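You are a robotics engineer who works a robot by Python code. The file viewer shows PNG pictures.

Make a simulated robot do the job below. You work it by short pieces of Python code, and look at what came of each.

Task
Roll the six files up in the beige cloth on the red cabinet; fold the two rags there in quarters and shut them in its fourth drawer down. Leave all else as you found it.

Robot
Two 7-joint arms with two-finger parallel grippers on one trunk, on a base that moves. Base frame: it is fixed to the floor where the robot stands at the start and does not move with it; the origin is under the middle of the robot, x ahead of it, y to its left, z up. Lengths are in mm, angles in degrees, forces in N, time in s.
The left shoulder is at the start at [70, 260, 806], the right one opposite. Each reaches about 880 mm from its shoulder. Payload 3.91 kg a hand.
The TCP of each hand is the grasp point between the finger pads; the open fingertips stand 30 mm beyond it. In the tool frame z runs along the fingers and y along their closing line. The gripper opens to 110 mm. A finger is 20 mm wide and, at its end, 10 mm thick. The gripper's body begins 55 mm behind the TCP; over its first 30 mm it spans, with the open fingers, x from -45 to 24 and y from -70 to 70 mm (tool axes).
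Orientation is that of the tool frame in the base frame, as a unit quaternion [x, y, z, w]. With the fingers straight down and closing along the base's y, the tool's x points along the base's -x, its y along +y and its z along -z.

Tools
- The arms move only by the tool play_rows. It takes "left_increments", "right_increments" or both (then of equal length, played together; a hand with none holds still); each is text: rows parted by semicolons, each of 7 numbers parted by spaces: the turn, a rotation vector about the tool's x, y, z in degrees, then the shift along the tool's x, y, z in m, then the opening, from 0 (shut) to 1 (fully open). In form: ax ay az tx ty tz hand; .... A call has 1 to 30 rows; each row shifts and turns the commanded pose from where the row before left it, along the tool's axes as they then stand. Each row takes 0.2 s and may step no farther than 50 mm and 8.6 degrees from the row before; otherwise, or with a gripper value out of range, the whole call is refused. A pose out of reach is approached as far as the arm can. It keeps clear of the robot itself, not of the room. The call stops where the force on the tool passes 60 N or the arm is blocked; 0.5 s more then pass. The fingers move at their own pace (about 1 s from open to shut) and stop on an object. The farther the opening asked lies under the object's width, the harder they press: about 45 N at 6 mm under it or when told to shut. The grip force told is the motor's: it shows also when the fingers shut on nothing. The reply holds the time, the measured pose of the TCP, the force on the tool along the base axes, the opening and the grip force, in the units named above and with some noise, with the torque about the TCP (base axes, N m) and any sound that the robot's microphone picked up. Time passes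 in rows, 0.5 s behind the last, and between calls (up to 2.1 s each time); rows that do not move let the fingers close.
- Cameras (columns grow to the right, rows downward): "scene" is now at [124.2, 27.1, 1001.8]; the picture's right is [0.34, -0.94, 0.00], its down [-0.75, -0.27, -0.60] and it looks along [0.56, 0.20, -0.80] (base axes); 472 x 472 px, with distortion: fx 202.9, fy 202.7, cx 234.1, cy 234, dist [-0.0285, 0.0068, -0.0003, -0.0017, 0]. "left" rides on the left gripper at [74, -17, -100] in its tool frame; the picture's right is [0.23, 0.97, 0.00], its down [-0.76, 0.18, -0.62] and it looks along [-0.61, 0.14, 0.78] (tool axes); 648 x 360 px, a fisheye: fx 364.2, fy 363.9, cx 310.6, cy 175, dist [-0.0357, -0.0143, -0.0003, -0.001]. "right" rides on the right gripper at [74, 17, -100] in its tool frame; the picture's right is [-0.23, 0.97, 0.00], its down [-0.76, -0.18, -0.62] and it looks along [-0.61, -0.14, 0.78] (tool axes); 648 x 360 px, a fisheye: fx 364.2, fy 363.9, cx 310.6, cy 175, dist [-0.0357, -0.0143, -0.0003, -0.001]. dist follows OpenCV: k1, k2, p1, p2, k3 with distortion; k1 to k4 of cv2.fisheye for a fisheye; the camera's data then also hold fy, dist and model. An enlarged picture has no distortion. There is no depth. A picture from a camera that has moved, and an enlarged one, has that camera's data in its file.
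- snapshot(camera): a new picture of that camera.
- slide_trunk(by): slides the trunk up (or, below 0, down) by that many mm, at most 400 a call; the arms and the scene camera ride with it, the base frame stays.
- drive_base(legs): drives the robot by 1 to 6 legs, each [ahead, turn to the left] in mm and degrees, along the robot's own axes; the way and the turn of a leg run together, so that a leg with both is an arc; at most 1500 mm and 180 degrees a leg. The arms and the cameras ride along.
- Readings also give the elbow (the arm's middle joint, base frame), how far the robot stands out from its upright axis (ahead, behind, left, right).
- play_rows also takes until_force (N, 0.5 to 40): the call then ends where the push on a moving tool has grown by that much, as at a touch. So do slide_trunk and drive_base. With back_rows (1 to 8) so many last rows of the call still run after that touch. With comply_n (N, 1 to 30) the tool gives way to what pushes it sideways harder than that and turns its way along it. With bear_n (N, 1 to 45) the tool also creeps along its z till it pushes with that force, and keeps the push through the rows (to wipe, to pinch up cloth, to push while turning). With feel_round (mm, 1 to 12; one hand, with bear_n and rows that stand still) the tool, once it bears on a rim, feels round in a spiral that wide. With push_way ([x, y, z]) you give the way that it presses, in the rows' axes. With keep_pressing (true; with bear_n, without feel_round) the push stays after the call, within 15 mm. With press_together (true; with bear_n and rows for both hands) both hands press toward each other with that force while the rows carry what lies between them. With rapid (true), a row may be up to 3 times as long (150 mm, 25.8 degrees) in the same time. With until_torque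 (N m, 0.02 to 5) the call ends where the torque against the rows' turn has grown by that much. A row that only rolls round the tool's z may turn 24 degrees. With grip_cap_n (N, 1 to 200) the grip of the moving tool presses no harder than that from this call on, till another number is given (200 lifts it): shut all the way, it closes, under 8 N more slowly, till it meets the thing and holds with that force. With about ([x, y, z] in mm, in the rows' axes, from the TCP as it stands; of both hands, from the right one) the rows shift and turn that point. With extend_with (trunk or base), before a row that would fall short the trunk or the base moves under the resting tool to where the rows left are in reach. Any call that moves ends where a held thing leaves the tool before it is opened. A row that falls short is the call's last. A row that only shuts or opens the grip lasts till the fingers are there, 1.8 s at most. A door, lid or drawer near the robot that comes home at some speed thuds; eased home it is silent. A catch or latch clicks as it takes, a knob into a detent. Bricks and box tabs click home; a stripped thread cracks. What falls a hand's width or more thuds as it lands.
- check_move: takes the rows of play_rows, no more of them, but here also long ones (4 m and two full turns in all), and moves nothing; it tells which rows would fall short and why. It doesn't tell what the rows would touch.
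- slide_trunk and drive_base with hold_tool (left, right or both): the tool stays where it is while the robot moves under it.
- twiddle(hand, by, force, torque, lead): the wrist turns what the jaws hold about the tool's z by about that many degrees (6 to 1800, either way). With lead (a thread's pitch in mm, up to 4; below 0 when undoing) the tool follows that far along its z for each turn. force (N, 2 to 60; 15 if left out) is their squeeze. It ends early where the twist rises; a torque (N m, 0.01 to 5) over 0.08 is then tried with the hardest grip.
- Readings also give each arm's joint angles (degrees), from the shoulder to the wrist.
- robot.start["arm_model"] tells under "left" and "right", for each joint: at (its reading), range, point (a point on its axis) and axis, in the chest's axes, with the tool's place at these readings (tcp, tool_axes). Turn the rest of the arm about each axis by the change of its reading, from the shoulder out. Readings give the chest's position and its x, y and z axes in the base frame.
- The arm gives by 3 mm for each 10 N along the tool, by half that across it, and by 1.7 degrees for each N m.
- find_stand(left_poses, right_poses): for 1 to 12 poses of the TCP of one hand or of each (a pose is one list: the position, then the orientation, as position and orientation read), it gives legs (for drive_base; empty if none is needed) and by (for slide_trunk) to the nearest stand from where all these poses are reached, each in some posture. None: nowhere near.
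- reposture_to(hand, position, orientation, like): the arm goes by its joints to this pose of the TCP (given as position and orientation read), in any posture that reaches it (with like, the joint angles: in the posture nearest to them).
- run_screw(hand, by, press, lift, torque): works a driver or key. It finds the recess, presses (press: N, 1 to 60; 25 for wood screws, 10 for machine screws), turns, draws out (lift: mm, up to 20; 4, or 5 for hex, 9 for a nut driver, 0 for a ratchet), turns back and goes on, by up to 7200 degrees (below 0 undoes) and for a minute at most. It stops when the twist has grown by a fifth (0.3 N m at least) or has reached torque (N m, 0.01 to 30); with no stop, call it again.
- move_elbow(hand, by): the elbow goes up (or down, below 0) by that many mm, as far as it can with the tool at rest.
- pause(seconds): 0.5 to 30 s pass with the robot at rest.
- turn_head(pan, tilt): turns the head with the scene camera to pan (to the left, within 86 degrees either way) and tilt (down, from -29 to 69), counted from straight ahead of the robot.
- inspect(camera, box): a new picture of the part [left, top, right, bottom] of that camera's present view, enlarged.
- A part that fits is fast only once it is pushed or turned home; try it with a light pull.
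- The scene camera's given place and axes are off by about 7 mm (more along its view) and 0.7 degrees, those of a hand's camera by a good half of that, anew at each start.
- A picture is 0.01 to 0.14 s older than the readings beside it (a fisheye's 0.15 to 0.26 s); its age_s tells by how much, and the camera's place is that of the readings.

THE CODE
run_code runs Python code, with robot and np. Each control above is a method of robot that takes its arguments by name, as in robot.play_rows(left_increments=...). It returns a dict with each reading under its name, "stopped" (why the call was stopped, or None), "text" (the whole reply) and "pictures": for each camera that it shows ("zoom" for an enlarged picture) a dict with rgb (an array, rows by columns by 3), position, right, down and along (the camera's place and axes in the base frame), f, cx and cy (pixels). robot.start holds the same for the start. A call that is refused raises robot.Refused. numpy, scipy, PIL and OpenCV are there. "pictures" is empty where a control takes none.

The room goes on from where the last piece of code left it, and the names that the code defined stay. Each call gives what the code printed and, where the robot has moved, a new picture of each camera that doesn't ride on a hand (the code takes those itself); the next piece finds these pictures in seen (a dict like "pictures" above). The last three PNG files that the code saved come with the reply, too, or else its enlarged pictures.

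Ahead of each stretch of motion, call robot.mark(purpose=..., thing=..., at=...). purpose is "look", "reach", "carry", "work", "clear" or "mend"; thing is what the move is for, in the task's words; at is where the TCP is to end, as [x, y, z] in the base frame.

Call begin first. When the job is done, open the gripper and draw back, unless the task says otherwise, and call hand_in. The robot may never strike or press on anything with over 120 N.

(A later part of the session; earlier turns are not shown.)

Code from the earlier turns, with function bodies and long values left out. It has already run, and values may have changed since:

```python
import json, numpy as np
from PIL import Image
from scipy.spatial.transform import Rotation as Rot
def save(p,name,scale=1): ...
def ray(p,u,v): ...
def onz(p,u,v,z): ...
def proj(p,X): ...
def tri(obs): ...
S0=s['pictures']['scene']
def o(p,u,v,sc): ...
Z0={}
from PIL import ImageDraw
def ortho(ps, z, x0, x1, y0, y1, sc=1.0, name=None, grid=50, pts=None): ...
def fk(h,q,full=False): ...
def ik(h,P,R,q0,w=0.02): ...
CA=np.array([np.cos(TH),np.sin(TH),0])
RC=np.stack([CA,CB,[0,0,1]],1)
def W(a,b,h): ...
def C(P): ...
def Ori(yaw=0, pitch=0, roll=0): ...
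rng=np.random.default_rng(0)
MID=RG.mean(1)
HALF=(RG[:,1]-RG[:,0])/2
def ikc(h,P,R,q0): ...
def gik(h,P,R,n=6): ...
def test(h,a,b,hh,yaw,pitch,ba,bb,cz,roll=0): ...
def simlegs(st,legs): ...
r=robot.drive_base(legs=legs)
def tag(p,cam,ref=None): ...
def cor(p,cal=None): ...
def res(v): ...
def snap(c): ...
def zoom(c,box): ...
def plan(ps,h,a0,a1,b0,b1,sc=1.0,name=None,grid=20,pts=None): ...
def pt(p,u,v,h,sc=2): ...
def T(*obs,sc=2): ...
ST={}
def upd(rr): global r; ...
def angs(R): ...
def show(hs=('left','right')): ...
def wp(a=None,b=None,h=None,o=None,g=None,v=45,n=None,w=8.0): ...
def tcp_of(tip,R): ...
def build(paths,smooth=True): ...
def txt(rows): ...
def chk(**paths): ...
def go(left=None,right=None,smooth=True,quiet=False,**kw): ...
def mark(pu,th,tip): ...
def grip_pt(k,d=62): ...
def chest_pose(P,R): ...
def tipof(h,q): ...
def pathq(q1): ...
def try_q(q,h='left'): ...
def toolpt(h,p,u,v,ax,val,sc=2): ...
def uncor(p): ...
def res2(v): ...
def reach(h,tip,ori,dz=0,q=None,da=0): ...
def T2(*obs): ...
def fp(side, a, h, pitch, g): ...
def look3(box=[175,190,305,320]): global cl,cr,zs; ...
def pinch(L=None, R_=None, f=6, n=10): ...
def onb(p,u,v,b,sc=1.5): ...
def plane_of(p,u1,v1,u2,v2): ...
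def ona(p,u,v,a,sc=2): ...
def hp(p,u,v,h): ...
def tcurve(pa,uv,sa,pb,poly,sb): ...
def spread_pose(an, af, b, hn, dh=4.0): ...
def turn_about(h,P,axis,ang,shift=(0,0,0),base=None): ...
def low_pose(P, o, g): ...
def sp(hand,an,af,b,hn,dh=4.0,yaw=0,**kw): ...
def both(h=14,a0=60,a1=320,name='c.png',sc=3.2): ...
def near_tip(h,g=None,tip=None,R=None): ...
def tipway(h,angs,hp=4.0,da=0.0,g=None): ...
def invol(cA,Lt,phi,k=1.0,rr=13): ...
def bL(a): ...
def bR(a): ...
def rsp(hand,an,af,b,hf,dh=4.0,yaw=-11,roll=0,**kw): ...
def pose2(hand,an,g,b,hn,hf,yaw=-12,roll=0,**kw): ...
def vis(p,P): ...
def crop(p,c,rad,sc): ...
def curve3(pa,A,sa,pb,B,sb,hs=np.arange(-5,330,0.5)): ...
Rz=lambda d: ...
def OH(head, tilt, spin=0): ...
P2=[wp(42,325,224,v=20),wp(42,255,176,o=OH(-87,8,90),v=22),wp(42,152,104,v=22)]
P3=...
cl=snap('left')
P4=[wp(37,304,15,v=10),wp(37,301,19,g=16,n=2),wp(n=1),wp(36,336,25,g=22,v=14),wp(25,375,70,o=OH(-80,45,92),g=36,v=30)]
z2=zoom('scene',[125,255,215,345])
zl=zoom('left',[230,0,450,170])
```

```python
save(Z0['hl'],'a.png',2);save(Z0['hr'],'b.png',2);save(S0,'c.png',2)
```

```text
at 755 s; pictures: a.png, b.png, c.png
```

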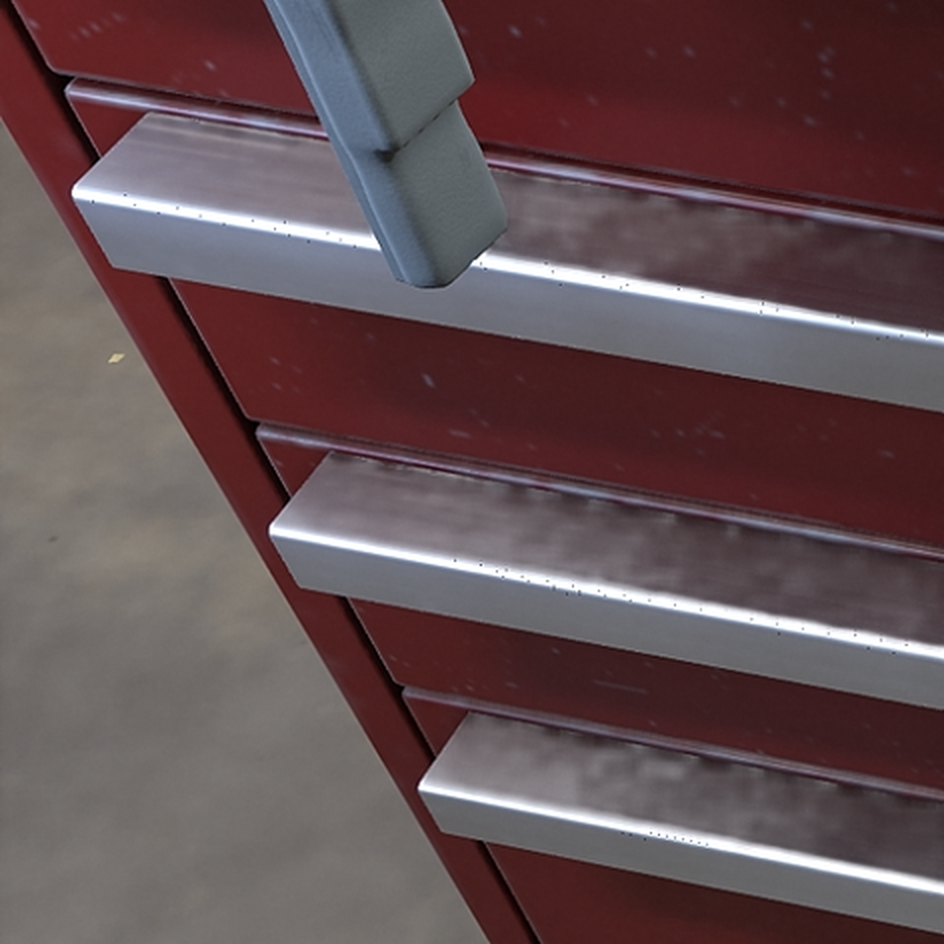

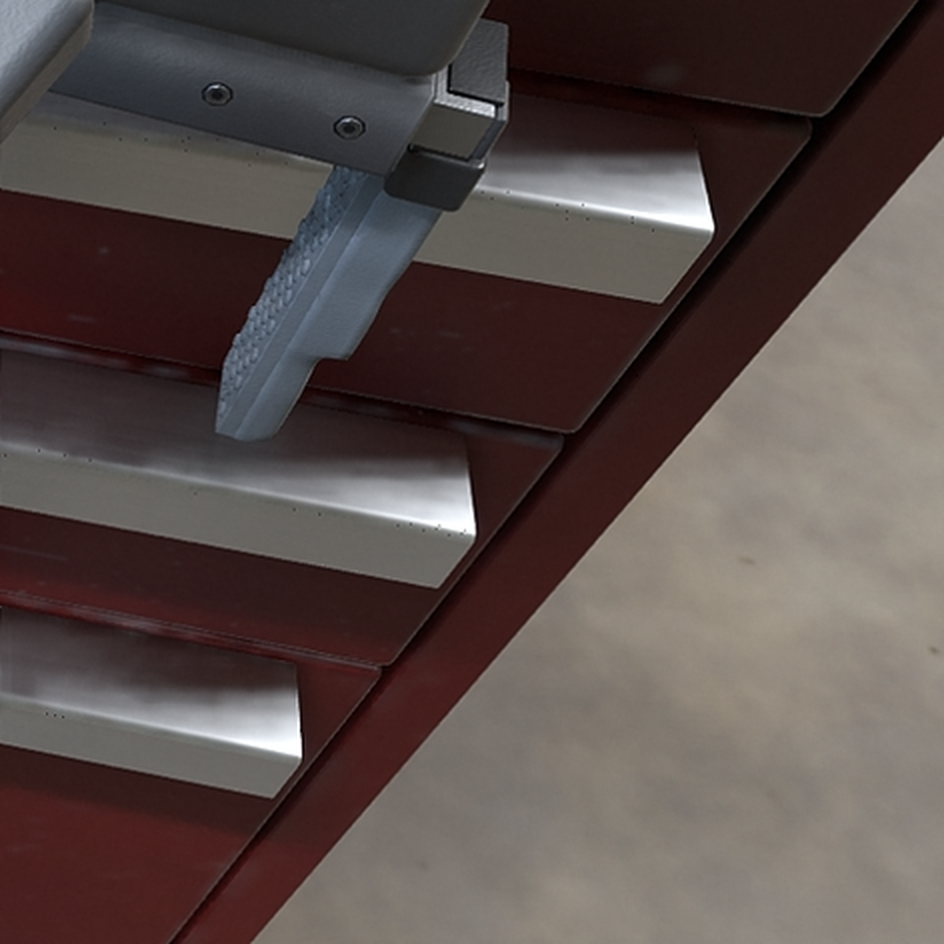

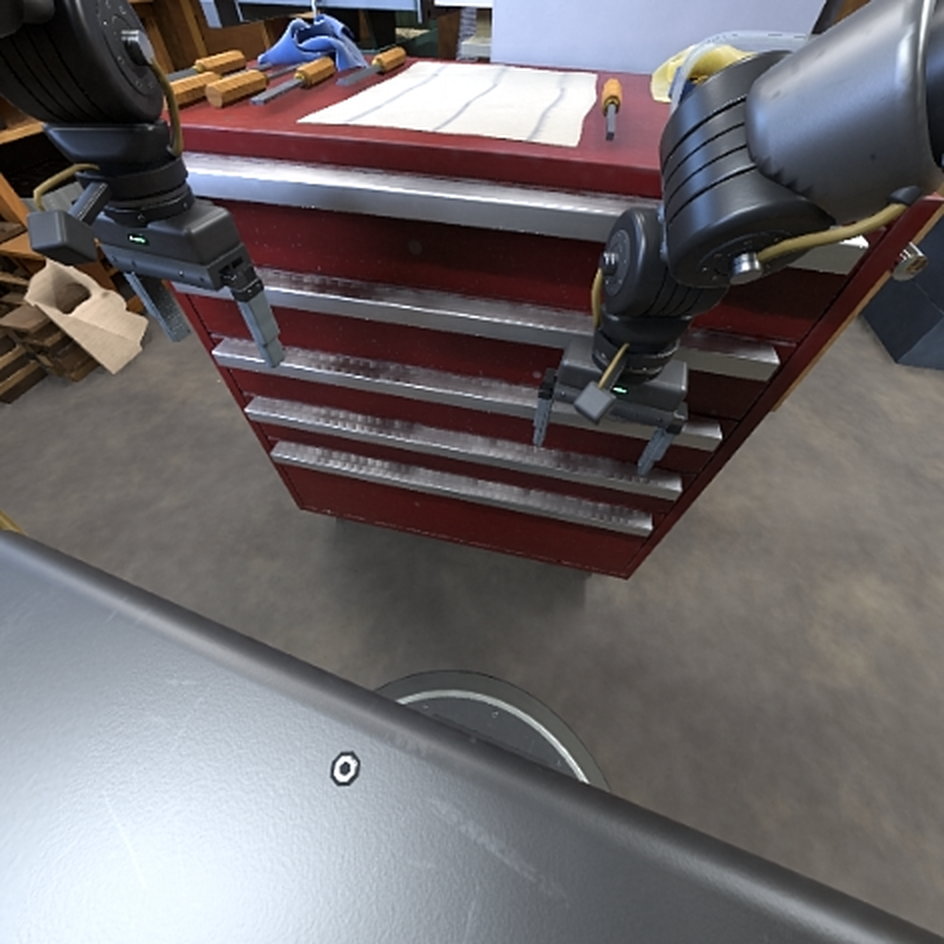

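```python
hL=zoom('scene',[128,315,188,375]);save(hL,'a.png',2)
hR=zoom('scene',[298,312,358,372]);save(hR,'b.png',2)
```

```text
at 755 s; pictures: a.png, b.png
```

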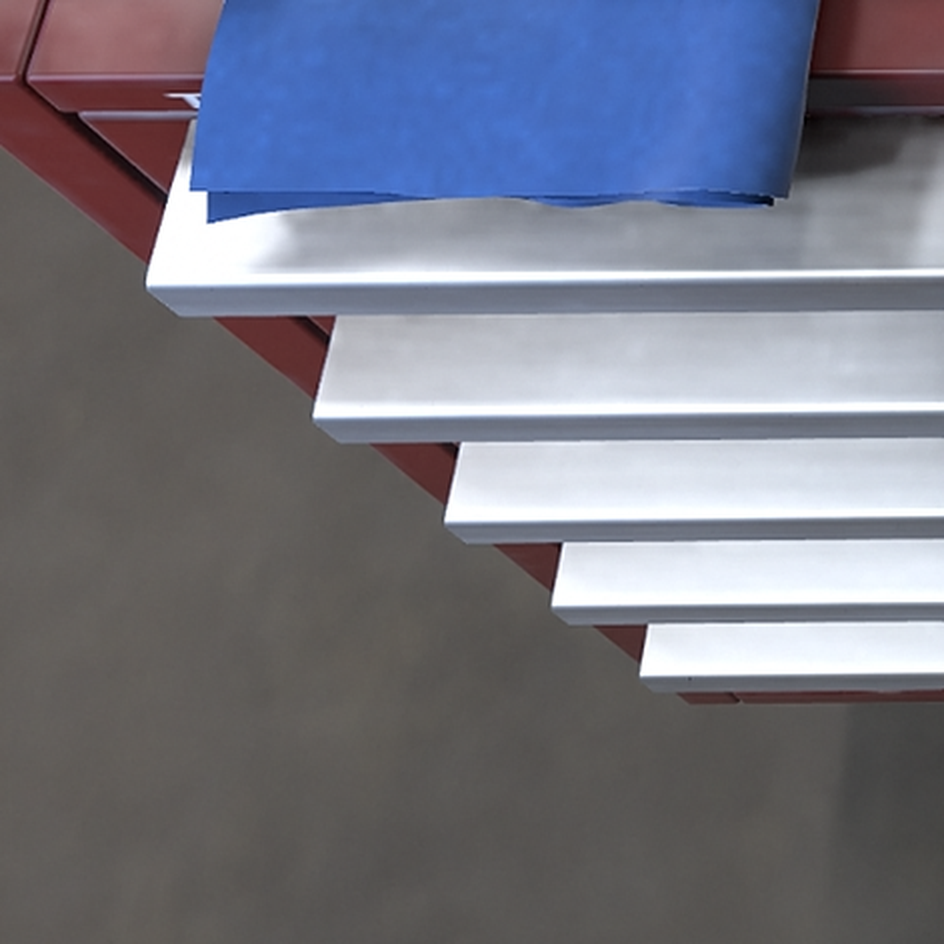

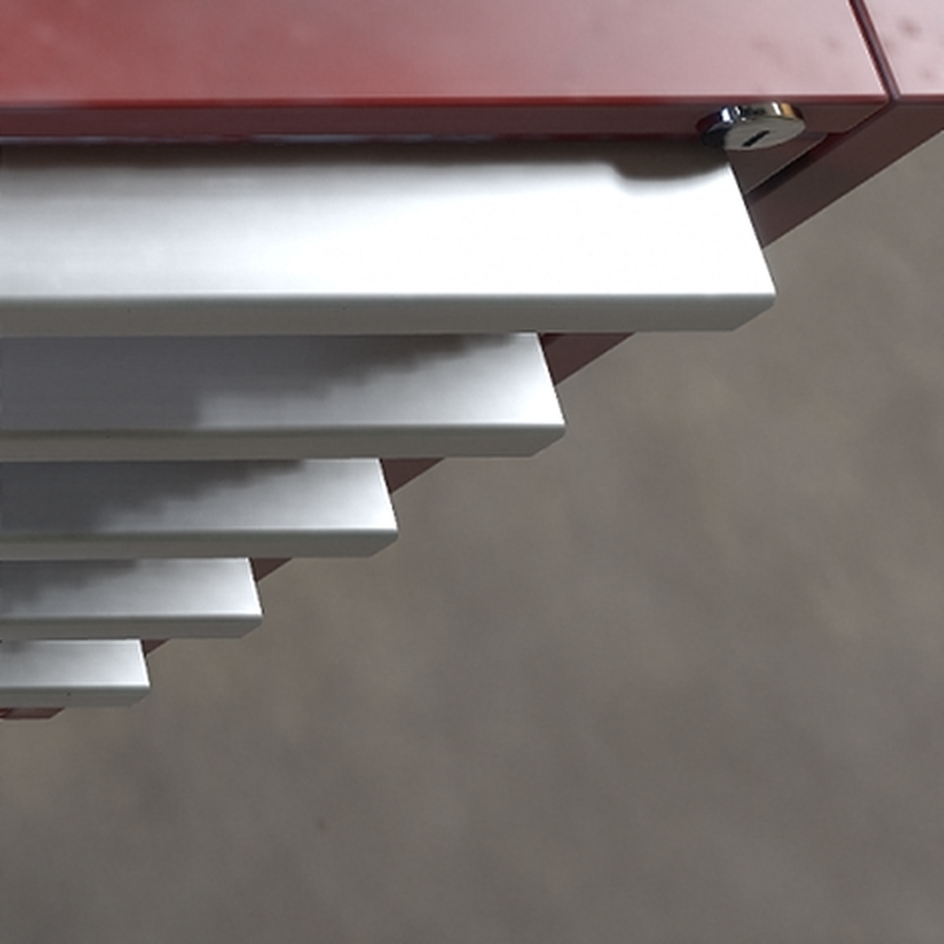

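```python
A_=cor(Z0['hl']);B_=cor(Z0['hr'])
for nm,p1,p2 in (('3 top',(72,192),(444,521)),('3 bot',(112,267),(466,542)),('4 top',(270,530),(552,607)),('4 bot',(301,589),(570,625)),('5 top',(418,789),(640,676)),('5 bot',(443,833),(655,691))):
    print('L',nm,T2((A_,*p1,2),(hL,*p2,2)))
for nm,p1,p2 in (('3 top',(715,230),(397,535)),('3 bot',(662,302),(369,555)),('4 top',(477,536),(262,618)),('4 bot',(438,588),(240,637)),('5 top',(302,758),(149,688)),('5 bot',(272,797),(130,705))):
    print('R',nm,T2((B_,*p1,2),(hR,*p2,2)))
for nm,p in (('4 front top',(258,425)),('5 front top',(403,688)),('3 front top',(68,85))): print(nm,ona(A_,*p,-3,2).round(0))
print('4 root',onb(A_,332,452,341,2).round(0))
print('lock',T2((hR,757,137,2),(cor(S0),915,268,2)) if 'cam' in S0 else '')
```

```text
L 3 top ([-35.3, 337.5, -259.3], [1.0, 1.0])
L 3 bot ([-36.3, 337.4, -281.3], [0.9, 0.9])
L 4 top ([-36.1, 336.9, -374.1], [1.2, 1.2])
L 4 bot ([-37.0, 337.1, -397.3], [1.1, 1.1])
L 5 top ([-36.5, 337.7, -490.5], [0.8, 0.8])
L 5 bot ([-37.3, 337.5, -512.7], [1.0, 1.0])
R 3 top ([-19.5, -362.6, -257.0], [0.1, 0.1])
R 3 bot ([-20.0, -362.9, -280.2], [0.2, 0.2])
R 4 top ([-19.4, -363.1, -373.0], [0.2, 0.2])
R 4 bot ([-20.6, -363.0, -395.4], [0.0, 0.0])
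R 5 top ([-19.7, -362.8, -488.2], [0.3, 0.3])
R 5 bot ([-21.3, -362.2, -509.8], [0.1, 0.1])
4 front top [  -3.  358. -368.]
5 front top [  -3.  359. -484.]
3 front top [  -3.  357. -254.]
4 root [   1.  341. -378.]
lock ([18.0, -407.6, -56.0], [19.8, 19.8])
at 755 s; pictures: none, as the robot has not moved
```

```python
p=snap('scene'); save(p,'s.png',2)
show()
print(r['text'])
```

```text
left tip [ 25.5 374.6  70.3] ypr [-170.8    7.1  -44.6] open 35.6 grip 0.0 F [ 0.3  0.2 -0.3] q [  65   77 -107  108  -26   20  -52]
right tip [ 109.  -109.9  140.2] ypr [95.  15.1 15.3] open 38.8 grip 0.1 F [-1.1  1.   0.4] q [ 82  35 -98 127 -68 -28  84]
t 754.8 stopped None ["left joints allow a turn about the tool's z of: [120.0, -220.0]"]
clock: 754.8
left_position: [504.8, 600.6, 976.3]
left_orientation: [0.912, 0.146, 0.047, 0.38]
left_wrist_force: [0.3, 0.2, -0.3]
left_wrist_torque: [-0.03, 0.02, -0.06]
left_opening: 35.6
left_finger_force: 0.0
left_joint angles: [64.7, 77.1, -106.7, 108.5, -25.5, 19.6, -51.6]
left_elbow: [276.0, 835.0, 1324.0]
right_position: [638.1, 98.8, 1052.9]
right_orientation: [0.748, -0.638, -0.003, -0.185]
right_wrist_force: [-1.2, 0.9, 0.4]
right_wrist_torque: [-0.09, -0.17, -0.07]
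right_opening: 38.8
right_finger_force: 0.1
right_joint angles: [82.3, 34.7, -97.7, 126.8, -68.1, -27.5, 83.8]
right_elbow: [622.0, -206.0, 1333.0]
left joints allow a turn about the tool's z of: [120.0, -220.0]
trunk travel left (down, up): [-890.0, 50.0]
robot x, y, heading: [177.4, 200.4, 6.6]
stands out: [490.0, 280.0, 690.0, 520.0]
chest position: [178.3, 197.4, 1380.5]
chest axes: [[0.9936, 0.1131, 0.0002], [-0.1131, 0.9936, -0.0001], [-0.0002, 0.0001, 1.0]]
head pan, tilt: [0.0, 50.1]
at 755 s; pictures: s.png
```

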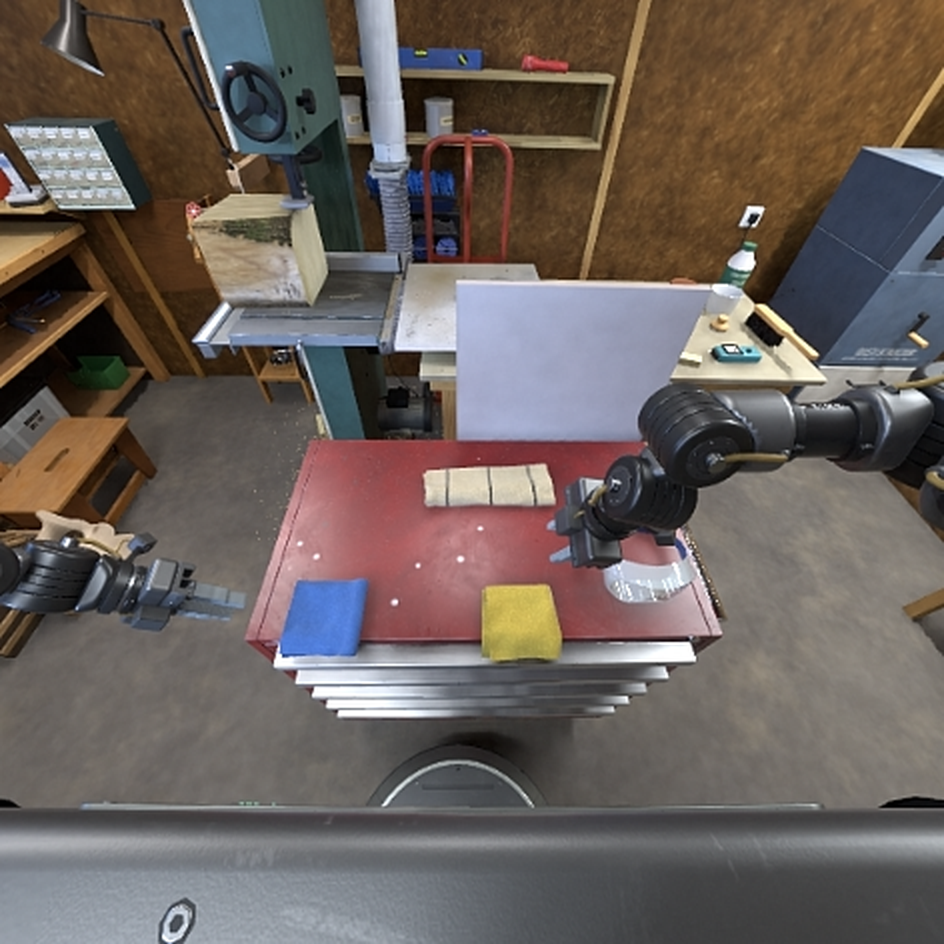

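```python
def best(h,tip,R,da,dz,q0=None,n=4):
    P,Rr_=chest_pose(tcp_of(np.array(tip,float),R)-[0,0,dz]-da*CA,R)
    outs=[]
    starts=[np.array(q0,float)] if q0 is not None else [MID+HALF*rng.uniform(-.6,.6,7) for _ in range(n)]
    for s in starts:
        q,e=ikc(h,P,Rr_,s);outs.append((round(e),round(float(np.abs((q-MID)/HALF).max()),2),np.round(q).astype(int)))
    outs.sort(key=lambda t:(max(t[0],1),t[1]));return outs[0]
poses={'hdl':((0,-130,-385),OH(0,90,270)),'hdl25':((0,-130,-385),OH(25,90,270)),'open':((-290,-130,-385),OH(0,90,270)),'open25':((-290,-130,-385),OH(25,90,270)),
 'rag':((25,-65,13),OH(0,65,270)),'lay0':((-150,-100,-455),OH(0,42,270)),'lay60':((-180,-100,-455),OH(60,45,270)),'lay90':((-160,-100,-455),OH(90,45,270))}
for da in (-350,-450):
  for dz in (-400,-550,-700):
    print('da',da,'dz',dz)
    for k,(t,R) in poses.items(): print('  ',k,best('right',t,R,da,dz,q0=r['right_joint angles']))
```

```text
da -350 dz -400
   hdl (0, 0.75, array([  38,    8, -105,   38,   63,  -28,  -18]))
   hdl25 (0, 0.51, array([ 31,  19, -72,  49,  36,  16, -35]))
   open (63, 0.99, array([  59,    7, -146,  104,  -33, -114,   89]))
   open25 (77, 0.99, array([  61,    8, -146,  108,  -67, -114,  112]))
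   rag (0, 0.78, array([ 114,   13, -111,   99,  -65,  -44,   84]))
   lay0 (0, 0.67, array([ 46,  26, -98,  92,  -1, -66,   8]))
   lay60 (0, 0.43, array([ 31,  37, -64,  87, -29, -13, -49]))
   lay90 (0, 0.56, array([ 51,  29, -83,  61, -44,  19, -66]))
da -350 dz -550
   hdl (6, 0.99, array([  82,   -1, -146,   82,  -73,  -92,  129]))
   hdl25 (0, 0.48, array([ 36,  35, -70,  87,  28,  -9, -42]))
   open (69, 0.99, array([  29,   32,  -67,  143,  -83, -114,   57]))
   open25 (64, 0.99, array([  59,   33, -108,  143,  -83, -114,   83]))
   rag (0, 0.78, array([ 130,   12, -110,   91,  -65,  -25,   78]))
   lay0 (0, 0.83, array([  86,   13, -122,  112,  -69,  -57,  103]))
   lay60 (0, 0.53, array([ 48,  47, -69, 111, -40, -20, -23]))
   lay90 (0, 0.58, array([ 65,  41, -85,  89, -46,  14, -45]))
da -350 dz -700
   hdl (0, 0.92, array([ 102,   12, -136,  107,  -52,  -90,   97]))
   hdl25 (0, 0.48, array([ 42,  40, -57, 107,  12, -28, -39]))
   open (97, 0.99, array([  35,   24,  -55,  143,  -83, -114,   45]))
   open25 (42, 0.99, array([-21,  24, -16, 143,   0, -15, -75]))
   rag (0, 0.8, array([ 140,    8, -108,   69,  -67,   -7,   63]))
   lay0 (0, 0.87, array([ 115,    7, -128,  127,  -67,  -37,  119]))
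   lay60 (0, 0.72, array([ 79,  51, -83, 124, -48, -14,   5]))
   lay90 (0, 0.61, array([ 85,  45, -89, 102, -49,  20, -27]))
da -450 dz -400
   hdl (15, 0.99, array([  49,   -4, -146,    9,   23,  -41,   45]))
   hdl25 (16, 0.88, array([ 44,   2, -34,  10,   0,  38, -66]))
   open (17, 0.99, array([  60,    4, -146,   88,  -43, -114,  100]))
   open25 (52, 0.99, array([  61,    5, -146,   89,  -82, -114,  133]))
   rag (0, 0.57, array([ 80,  13, -59,  74, -47, -63,  11]))
   lay0 (0, 0.52, array([ 35,  17, -65,  73,  -1, -55, -23]))
   lay60 (0, 0.45, array([ 43,  28, -66,  63, -34,  -1, -51]))
   lay90 (0, 0.85, array([  60,    9, -125,   18,   -7,   57,  -34]))
da -450 dz -550
   hdl (0, 0.78, array([  62,   16, -115,   59,   49,  -46,  -11]))
   hdl25 (0, 0.45, array([ 44,  24, -64,  62,  18,   2, -37]))
   open (34, 0.99, array([  83,   12, -146,  122,  -24, -114,   77]))
   open25 (41, 0.99, array([  84,   13, -146,  124,  -68, -114,  113]))
   rag (0, 0.74, array([112,   9, -88,  61, -62, -33,  42]))
   lay0 (0, 0.68, array([ 60,  24, -76,  93, -57, -62,  40]))
   lay60 (0, 0.5, array([ 57,  39, -73,  89, -41,  -8, -27]))
   lay90 (0, 0.63, array([ 73,  27, -93,  57, -48,  32, -54]))
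da -450 dz -700
   hdl (0, 0.57, array([ 61,  25, -84,  84,  42, -49, -40]))
   hdl25 (0, 0.43, array([ 54,  33, -63,  84,   8, -17, -31]))
   open (11, 0.99, array([  39,   26,  -52,  143,  -83, -114,   45]))
   open25 (10, 0.99, array([  89,   30, -121,  143,  -83, -114,  101]))
   rag (0, 0.76, array([115,  -2, -42,  27, -58, -55,  -6]))
   lay0 (0, 0.79, array([ 104,   17, -115,  105,  -64,  -34,   87]))
   lay60 (0, 0.57, array([ 81,  43, -83, 102, -47,  -4,  -6]))
   lay90 (0, 0.65, array([ 90,  33, -96,  73, -50,  34, -38]))
at 755 s; pictures: none, as the robot has not moved
```

```python
for da,dz in ((-280,-400),(-330,-400),(-300,-500),(-380,-500)):
  for b,hd in ((-100,20),(-200,15),(-30,25)):
    q=np.array([31,19,-72,49,36,16,-35.]);out=[]
    for a in (0,-60,-120,-180,-240):
        e,m,q=best('right',(a,b,-385),OH(hd,90,270),da,dz,q0=q);out.append((a,e,m))
    print(da,dz,b,hd,out)
```

```text
-280 -400 -100 20 [(0, 0, 0.52), (-60, 0, 0.49), (-120, 0, 0.47), (-180, 0, 0.51), (-240, 0, 0.57)]
-280 -400 -200 15 [(0, 0, 0.44), (-60, 0, 0.41), (-120, 0, 0.48), (-180, 0, 0.55), (-240, 0, 0.61)]
-280 -400 -30 25 [(0, 0, 0.58), (-60, 0, 0.54), (-120, 0, 0.52), (-180, 0, 0.5), (-240, 0, 0.53)]
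-330 -400 -100 20 [(0, 0, 0.56), (-60, 0, 0.51), (-120, 0, 0.48), (-180, 0, 0.46), (-240, 0, 0.52)]
-330 -400 -200 15 [(0, 0, 0.48), (-60, 0, 0.44), (-120, 0, 0.43), (-180, 0, 0.49), (-240, 0, 0.56)]
-330 -400 -30 25 [(0, 0, 0.62), (-60, 0, 0.57), (-120, 0, 0.54), (-180, 0, 0.52), (-240, 0, 0.5)]
-300 -500 -100 20 [(0, 0, 0.44), (-60, 0, 0.42), (-120, 0, 0.48), (-180, 0, 0.57), (-240, 0, 0.64)]
-300 -500 -200 15 [(0, 0, 0.35), (-60, 0, 0.39), (-120, 0, 0.5), (-180, 0, 0.59), (-240, 0, 0.66)]
-300 -500 -30 25 [(0, 0, 0.5), (-60, 0, 0.48), (-120, 0, 0.46), (-180, 0, 0.53), (-240, 0, 0.6)]
-380 -500 -100 20 [(0, 0, 0.49), (-60, 0, 0.45), (-120, 0, 0.43), (-180, 0, 0.45), (-240, 0, 0.55)]
-380 -500 -200 15 [(0, 0, 0.41), (-60, 0, 0.37), (-120, 0, 0.37), (-180, 0, 0.47), (-240, 0, 0.56)]
-380 -500 -30 25 [(0, 0, 0.55), (-60, 0, 0.51), (-120, 0, 0.48), (-180, 0, 0.47), (-240, 0, 0.5)]
at 755 s; pictures: none, as the robot has not moved
```

```python
mark('reach','fourth drawer of the red cabinet',(0,-160,-415))
upd(robot.drive_base(legs=[[-330,0.8]]));show();print(r['robot x, y, heading'])
if not r['stopped'] and max(ST['left']['tip'][0],ST['right']['tip'][0])<-150:
    upd(robot.slide_trunk(by=-400));show();print(r['robot x, y, heading'],r['chest position'])
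p=snap('scene');save(p,'s.png',2);print(C(p['position']))
```

```text
left tip [-303.9  374.8   70. ] ypr [-170.4    7.4  -44.6] open 35.6 grip 0.0 F [ 0.2  0.2 -0.4] q [  65   77 -107  108  -26   20  -52]
right tip [-214.5 -109.   139.9] ypr [95.6 14.9 15.4] open 38.8 grip 0.1 F [-1.2  1.1  0.4] q [ 82  35 -98 127 -68 -28  84]
t 757.6 stopped None []
[-145.3, 154.9, 7.1]
left tip [-304.4  374.9 -328.7] ypr [-170.4    7.4  -44.6] open 35.6 grip 0.0 F [ 0.   0.2 -0.1] q [  65   77 -107  108  -25   20  -52]
right tip [-215.  -109.5 -259.1] ypr [95.6 14.9 15.4] open 38.8 grip 0.0 F [-1.2  0.9  0.3] q [ 82  35 -98 127 -68 -28  84]
t 763.6 stopped None []
[-145.3, 154.9, 7.1] [-145.0, 158.7, 981.5]
[-535.5   26.6  287.8]
at 764 s; pictures: scene, s.png
```

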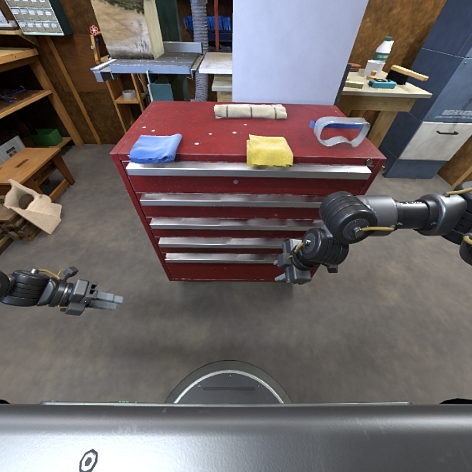

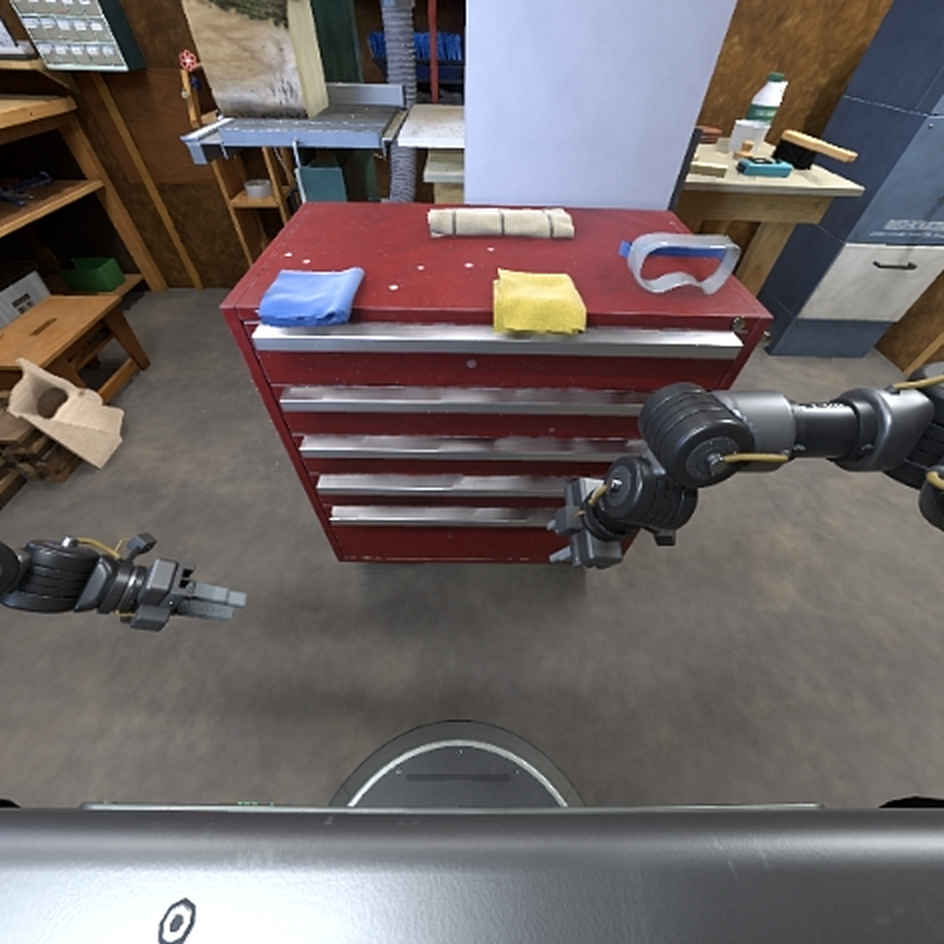

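```python
z1=zoom('scene',[105,130,255,290]);save(z1,'z1.png',2)
z2=zoom('scene',[235,110,395,270]);save(z2,'z2.png',2)
print(z1['rgb'].shape,z2['rgb'].shape)
def mk(p,pts,name,sc=2):
    im=Image.fromarray(p['rgb']).resize((int(p['rgb'].shape[1]*sc),int(p['rgb'].shape[0]*sc)),Image.LANCZOS);d=ImageDraw.Draw(im)
    uv=proj(p,np.array([W(*q) for q in pts]))
    for u,v in uv:
        u=(u+.5)*sc;v=(v+.5)*sc;d.ellipse([u-2,v-2,u+2,v+2],outline=(0,255,0))
    im.save(name)
hf=lambda b:-36.5+(337-b)*16.5/700
pts=[(hf(b),b,h) for b in (337,150,0,-150,-363) for h in (-27,-50,-373.5,-396.5)]+[(-3,389,0),(13,-410,0)]
mk(z1,pts,'z1.png');mk(z2,pts,'z2.png')
```

```text
(472, 472, 3) (472, 472, 3)
at 764 s; pictures: z1.png, z2.png
```

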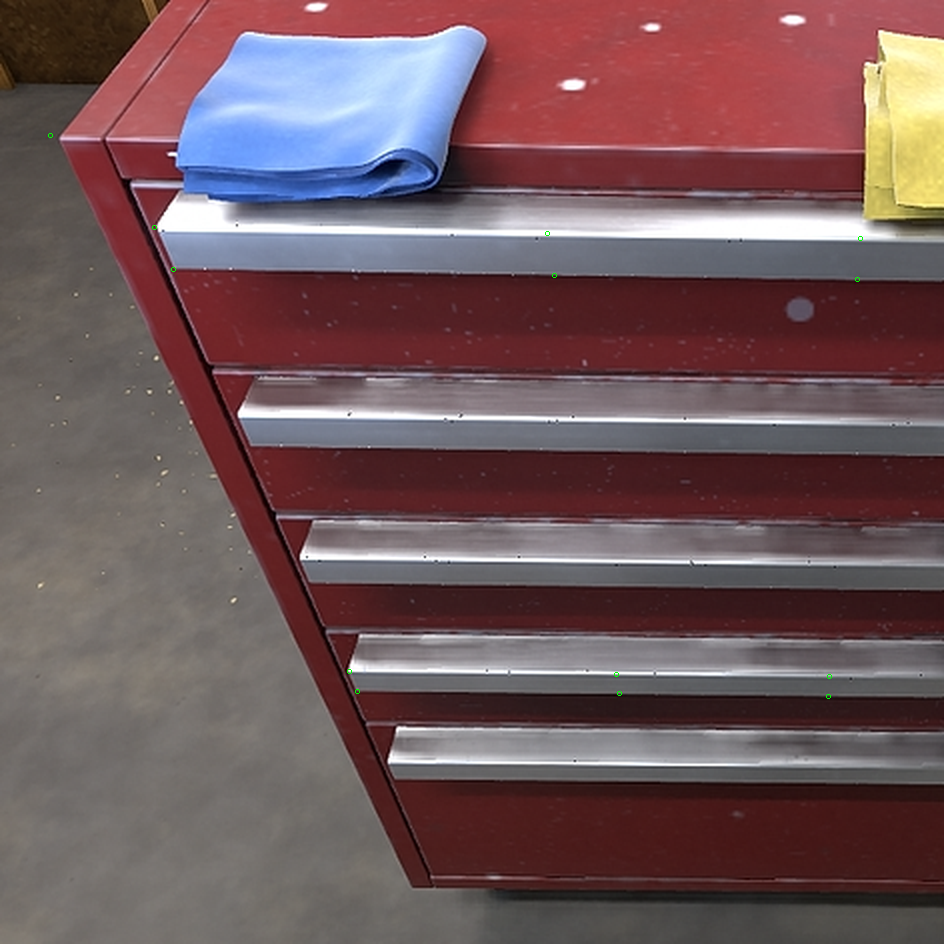

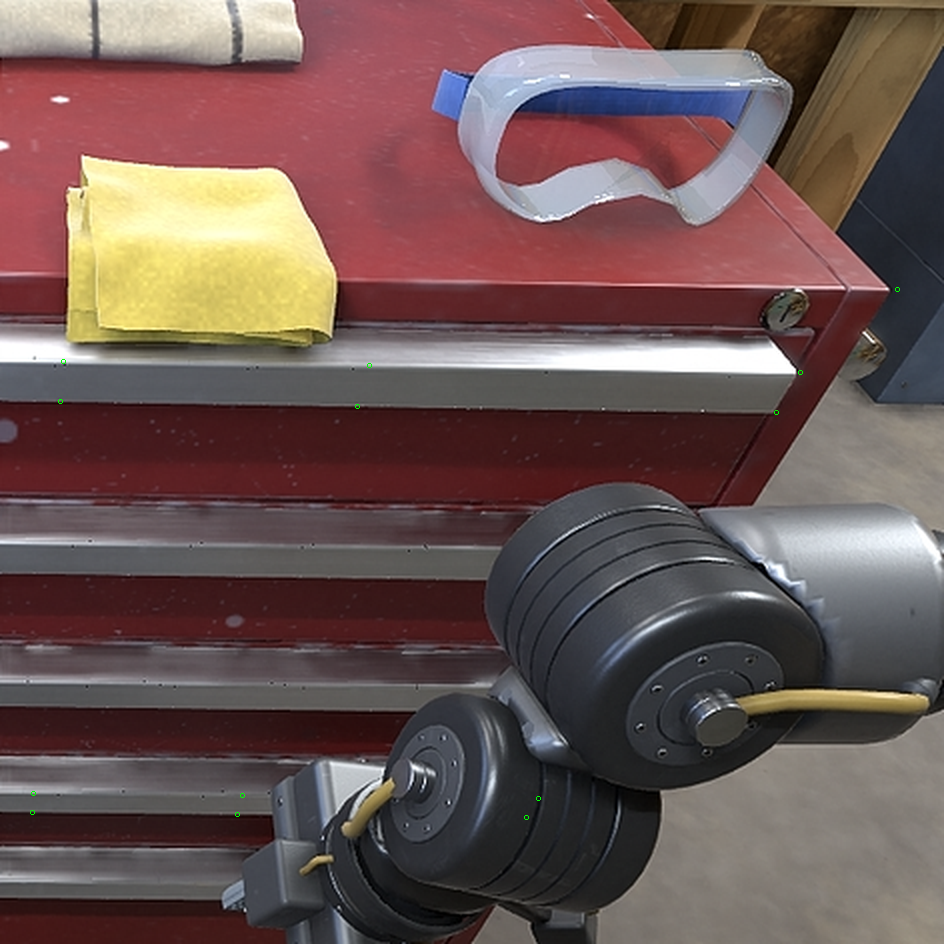

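```python
HD=12
RH=OH(HD,90,270)
def back(t,R,d): return np.array(t,float)-d*(RC.T@R[:,2])
gtip=np.array([-1,-170,-385.]);pre=back(gtip,RH,95);print(pre)
chk(right=[wp(*pre,o=RH,g=60)])
chk(right=[wp(*pre,o=RH,g=60),wp(*gtip),wp(-330,-178,-385)])
RB=OH(0,65,90)
chk(left=[wp(-260,330,-150,o=OH(-45,55,90),g=40),wp(-130,262,20,o=RB,g=40)])
for a in (0,-120,-240,-300,-340): print(a,best('right',(a,-170,-385),RH,0,0,q0=[31,19,-72,49,36,16,-35]))
```

```text
[ -93.9 -189.8 -385. ]
{'right': 10}
every row is in reach
{'right': 21}
every row is in reach
{'left': 11}
left hand would fall short: row 7, 8, 9, 10, 11 (row 7: joint 4 at its end (1 is at the shoulder); short by 37.0 mm and 8.0 degrees; the last pose is in reach with the trunk moved by -50.0 mm; with extend_with the robot looks for a place from which the rows are in reach)
0 (0, 0.52, array([ 18,  18, -50,  62,  33,  10, -53]))
-120 (0, 0.46, array([  1,  23, -46,  84,  36,   9, -64]))
-240 (0, 0.57, array([-15,  25, -46,  96,  41,  14, -71]))
-300 (0, 0.63, array([-22,  26, -47,  99,  44,  19, -73]))
-340 (0, 0.67, array([-27,  26, -48, 100,  46,  22, -74]))
at 764 s; pictures: scene
```

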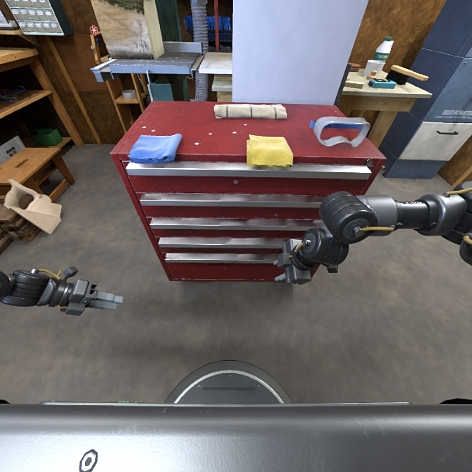

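```python
for hd,tl in ((0,70),(-12,72),(-20,75)):
    Rb=OH(hd,tl,90)
    g_=np.array([-4,265,0.]);p_=back(g_,OH(hd,90,90),65)
    print(hd,tl,p_,best('left',p_,Rb,0,0,q0=r['left_joint angles']),best('left',g_,Rb,0,0,q0=r['left_joint angles']))
    chk(left=[wp(-190,330,-190,o=OH(-50,58,90),g=40),wp(*p_,o=Rb,g=44),wp(*g_)])
```

```text
0 70 [-69. 265.   0.] (0, 0.9, array([ 127,   25, -132,  134,  -68,  -61,  109])) (0, 0.72, array([ 106,   39, -103,  120,  -61,  -59,   68]))
{'left': 13}
every row is in reach
-12 72 [-67.6 278.5   0. ] (0, 0.85, array([ 86,  57, -80, 133, -46, -55,  35])) (0, 0.66, array([ 77,  51, -68, 120, -42, -52,  21]))
{'left': 12}
every row is in reach
-20 75 [-65.1 287.2   0. ] (0, 0.8, array([ 62,  62, -55, 130, -33, -43,  10])) (0, 0.64, array([ 65,  53, -57, 118, -32, -41,   4]))
{'left': 11}
every row is in reach
at 764 s; pictures: scene
```

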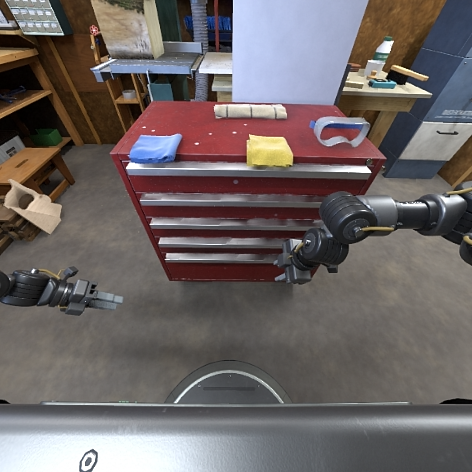

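```python
RB=OH(-15,74,90)
lp=np.array([-72,283,0.])
mark('reach','handle of the fourth drawer',gtip+[0,0,-30])
Rm=ST['right']['R']@Rot.from_rotvec(0.5*Rot.from_matrix(ST['right']['R'].T@RH).as_rotvec()).as_matrix()
go(left=[wp(-195,330,-180,o=OH(-48,58,90),g=40),wp(*lp,o=RB,g=44,v=40)],
   right=[wp(-165,-150,-335,o=Rm,g=50),wp(*pre,o=RH,g=60,v=40)])
pr=snap('right');save(pr,'r.png',1.5);pl=snap('left');save(pl,'l.png',1.5)
mk(pr,[(hf(b),b,h) for b in (0,-100,-150,-200,-250,-363) for h in (-373.5,-396.5)]+[(hf(b)+36,b,h) for b in (0,-100,-150,-200,-250,-363) for h in (-373.5,-396.5)],'r.png',1.5)
```

```text
left tip [-72.1 283.1  -0.7] ypr [-133.7   68.3  -41.5] open 44.6 grip 0.1 F [0. 0. 0.] q [ 89  62 -89 133 -28 -52  22]
right tip [ -94.5 -189.6 -386. ] ypr [180.   77.9  90.1] open 59.8 grip 0.1 F [-1.3  1.2  0.6] q [ 24  31 -91  74  66  -8 -39]
t 766.9 stopped None ["left joints allow a turn about the tool's z of: [190.0, -150.0]", "right joints allow a turn about the tool's z of: [270.0, -140.0]"]
at 767 s; pictures: scene, l.png, r.png
```

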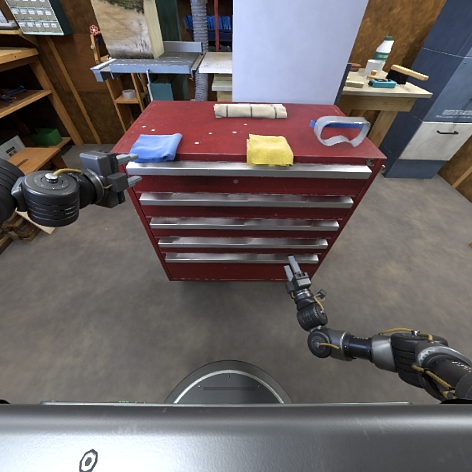

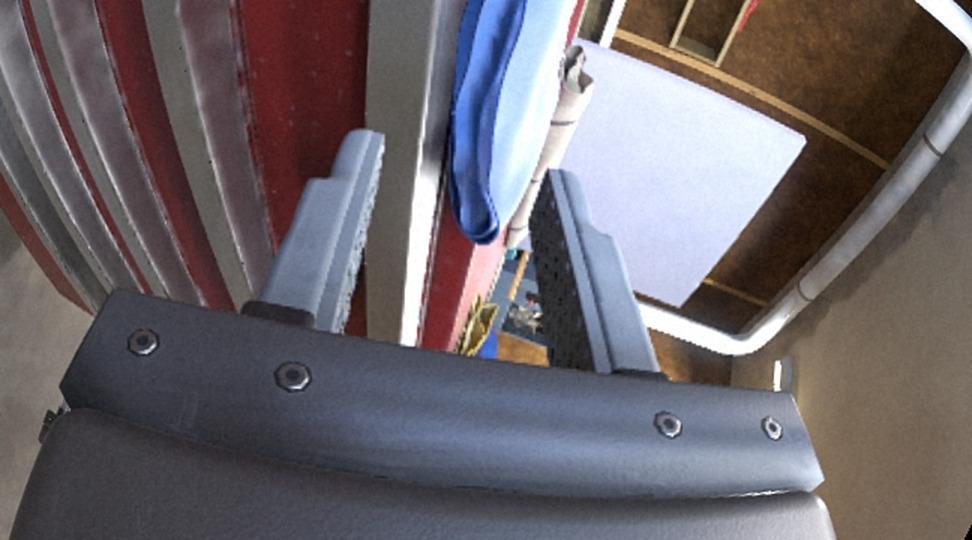

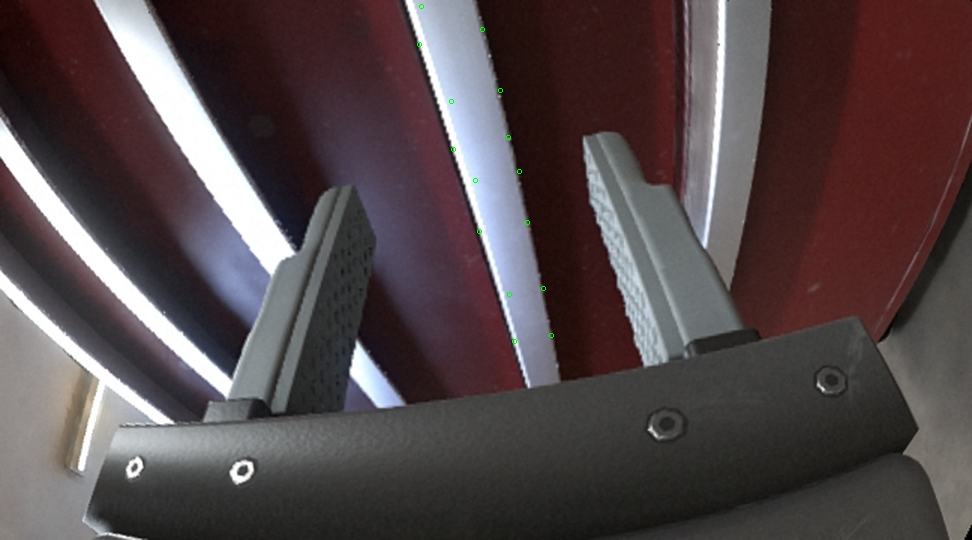

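```python
mark('reach','handle of the fourth drawer',gtip+[0,0,-30])
go(right=[wp(*back(gtip,RH,30),g=50,v=35),wp(gtip[0],gtip[1],-384.3,g=44,v=15),wp(g=10,n=1)])
pr=snap('right');save(pr,'r.png',1.5)
```

```text
right tip [  -0.7 -170.1 -384.2] ypr [179.9  77.8  90.2] open 23.8 grip 44.6 F [-2.6  2.1  1.8] q [ 31  22 -87  56  56  -6 -29]
t 769.0 stopped None ["right joints allow a turn about the tool's z of: [280.0, -170.0]"]
at 769 s; pictures: scene, r.png
```

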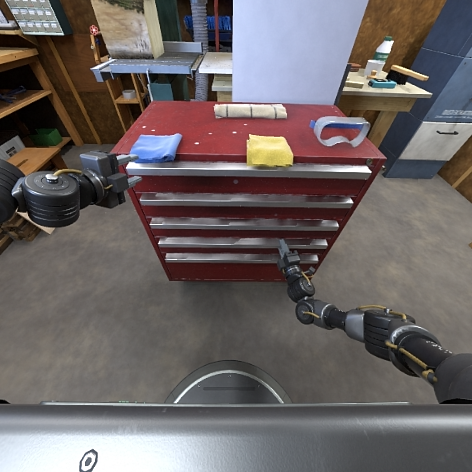

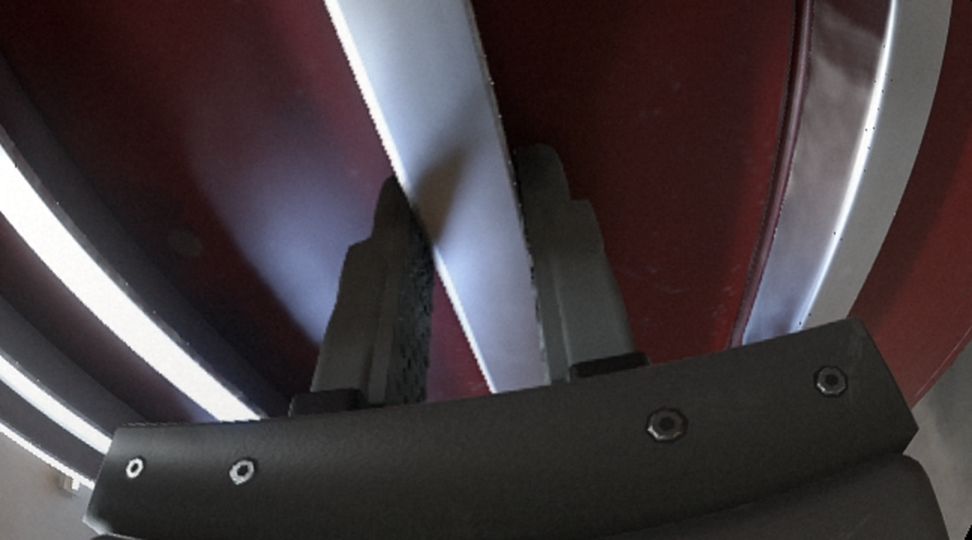

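```python
DO=np.array([-np.cos(np.radians(1.35)),-np.sin(np.radians(1.35)),0])
t0=ST['right']['tip'].copy();T0=t0.copy()
mark('work','pull the fourth drawer open',t0+300*DO+[0,0,-30])
go(right=[wp(*(t0+40*DO),v=8)],until_force=35)
pr=snap('right');save(pr,'r.png',1.5)
```

```text
right tip [ -39.6 -171.  -384.1] ypr [-179.4   78.    90.5] open 23.8 grip 45.3 F [1.  1.3 0.9] q [ 28  25 -89  64  60  -8 -34]
t 771.0 stopped None ["right joints allow a turn about the tool's z of: [280.0, -160.0]"]
at 771 s; pictures: scene, r.png
```

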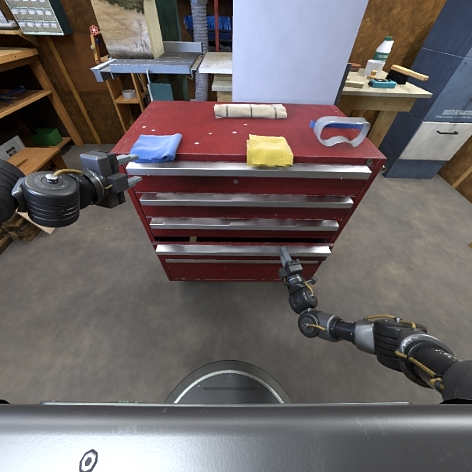

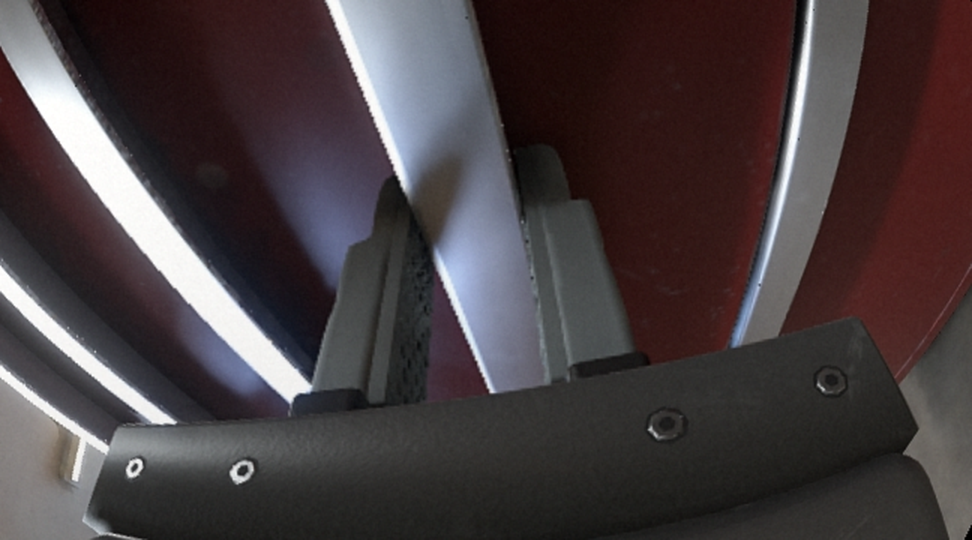

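```python
chk(right=[wp(*(T0+320*DO))])
go(right=[wp(*(T0+55*DO),v=15),wp(*(T0+205*DO),v=25),wp(*(T0+220*DO),v=15)],comply_n=10,smooth=False)
if not r['stopped']:
    t=ST['right']['tip'].copy()
    go(right=[wp(*(t+90*DO),v=10)],until_force=14)
print((ST['right']['tip']-T0))
p=snap('scene');save(p,'s.png',2)
```

```text
{'right': 7}
every row is in reach
right tip [-221.6 -175.2 -384.2] ypr [-179.4   78.2   90.6] open 23.8 grip 45.3 F [1.5 0.6 0.4] q [ 11  33 -93  88  78  -3 -54]
t 773.3 stopped None ["right joints allow a turn about the tool's z of: [240.0, -120.0]"]
right tip [-309.7 -177.1 -384.2] ypr [-179.2   78.1   90.9] open 23.8 grip 44.8 F [1.6 3.  0.5] q [ -7  34 -79  96  73  10 -63]
t 777.3 stopped None ["right joints allow a turn about the tool's z of: [250.0, -110.0]"]
[-309.   -7.   -0.]
at 777 s; pictures: scene, s.png
```

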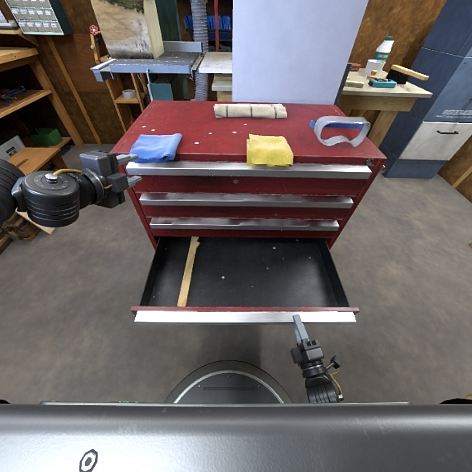

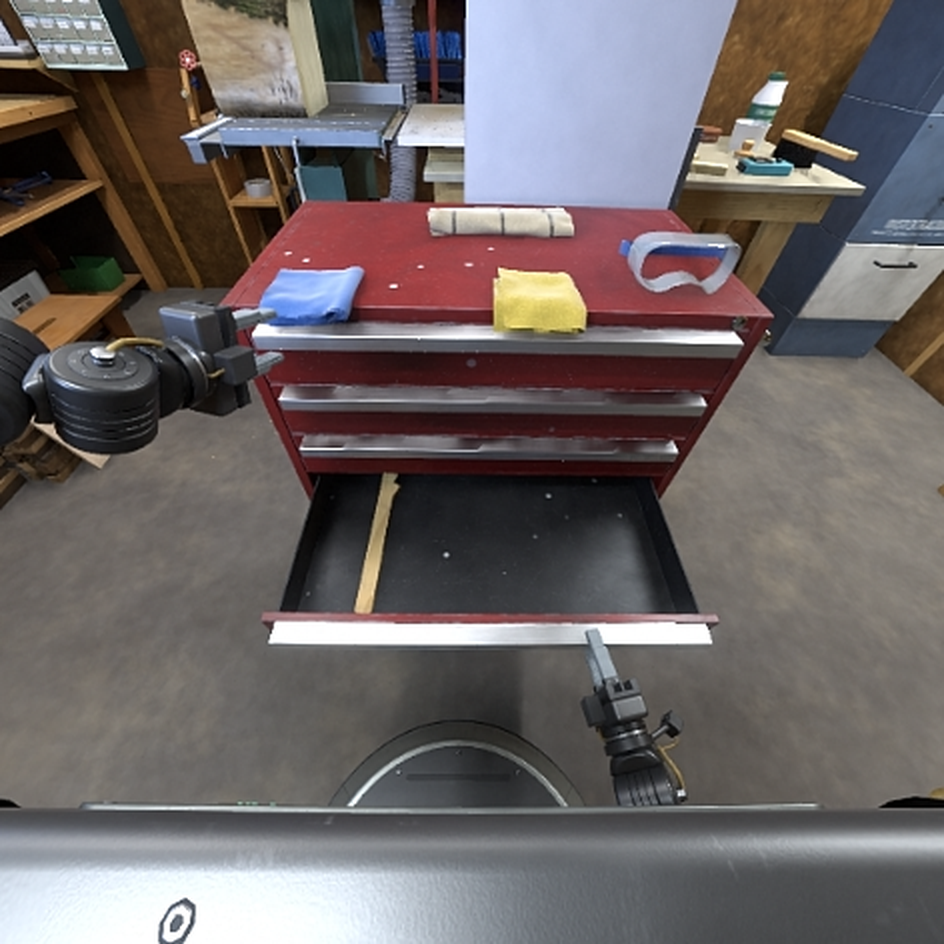

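```python
zd=zoom('scene',[125,200,265,340]);save(zd,'z1.png',2)
ze=zoom('scene',[235,200,375,340]);save(ze,'z2.png',2)
p=snap('scene');_=plan([zd,ze],-468,-340,150,-400,380,1.25,'pl.png',grid=50)
```

```text
at 777 s; pictures: z1.png, z2.png, pl.png
```

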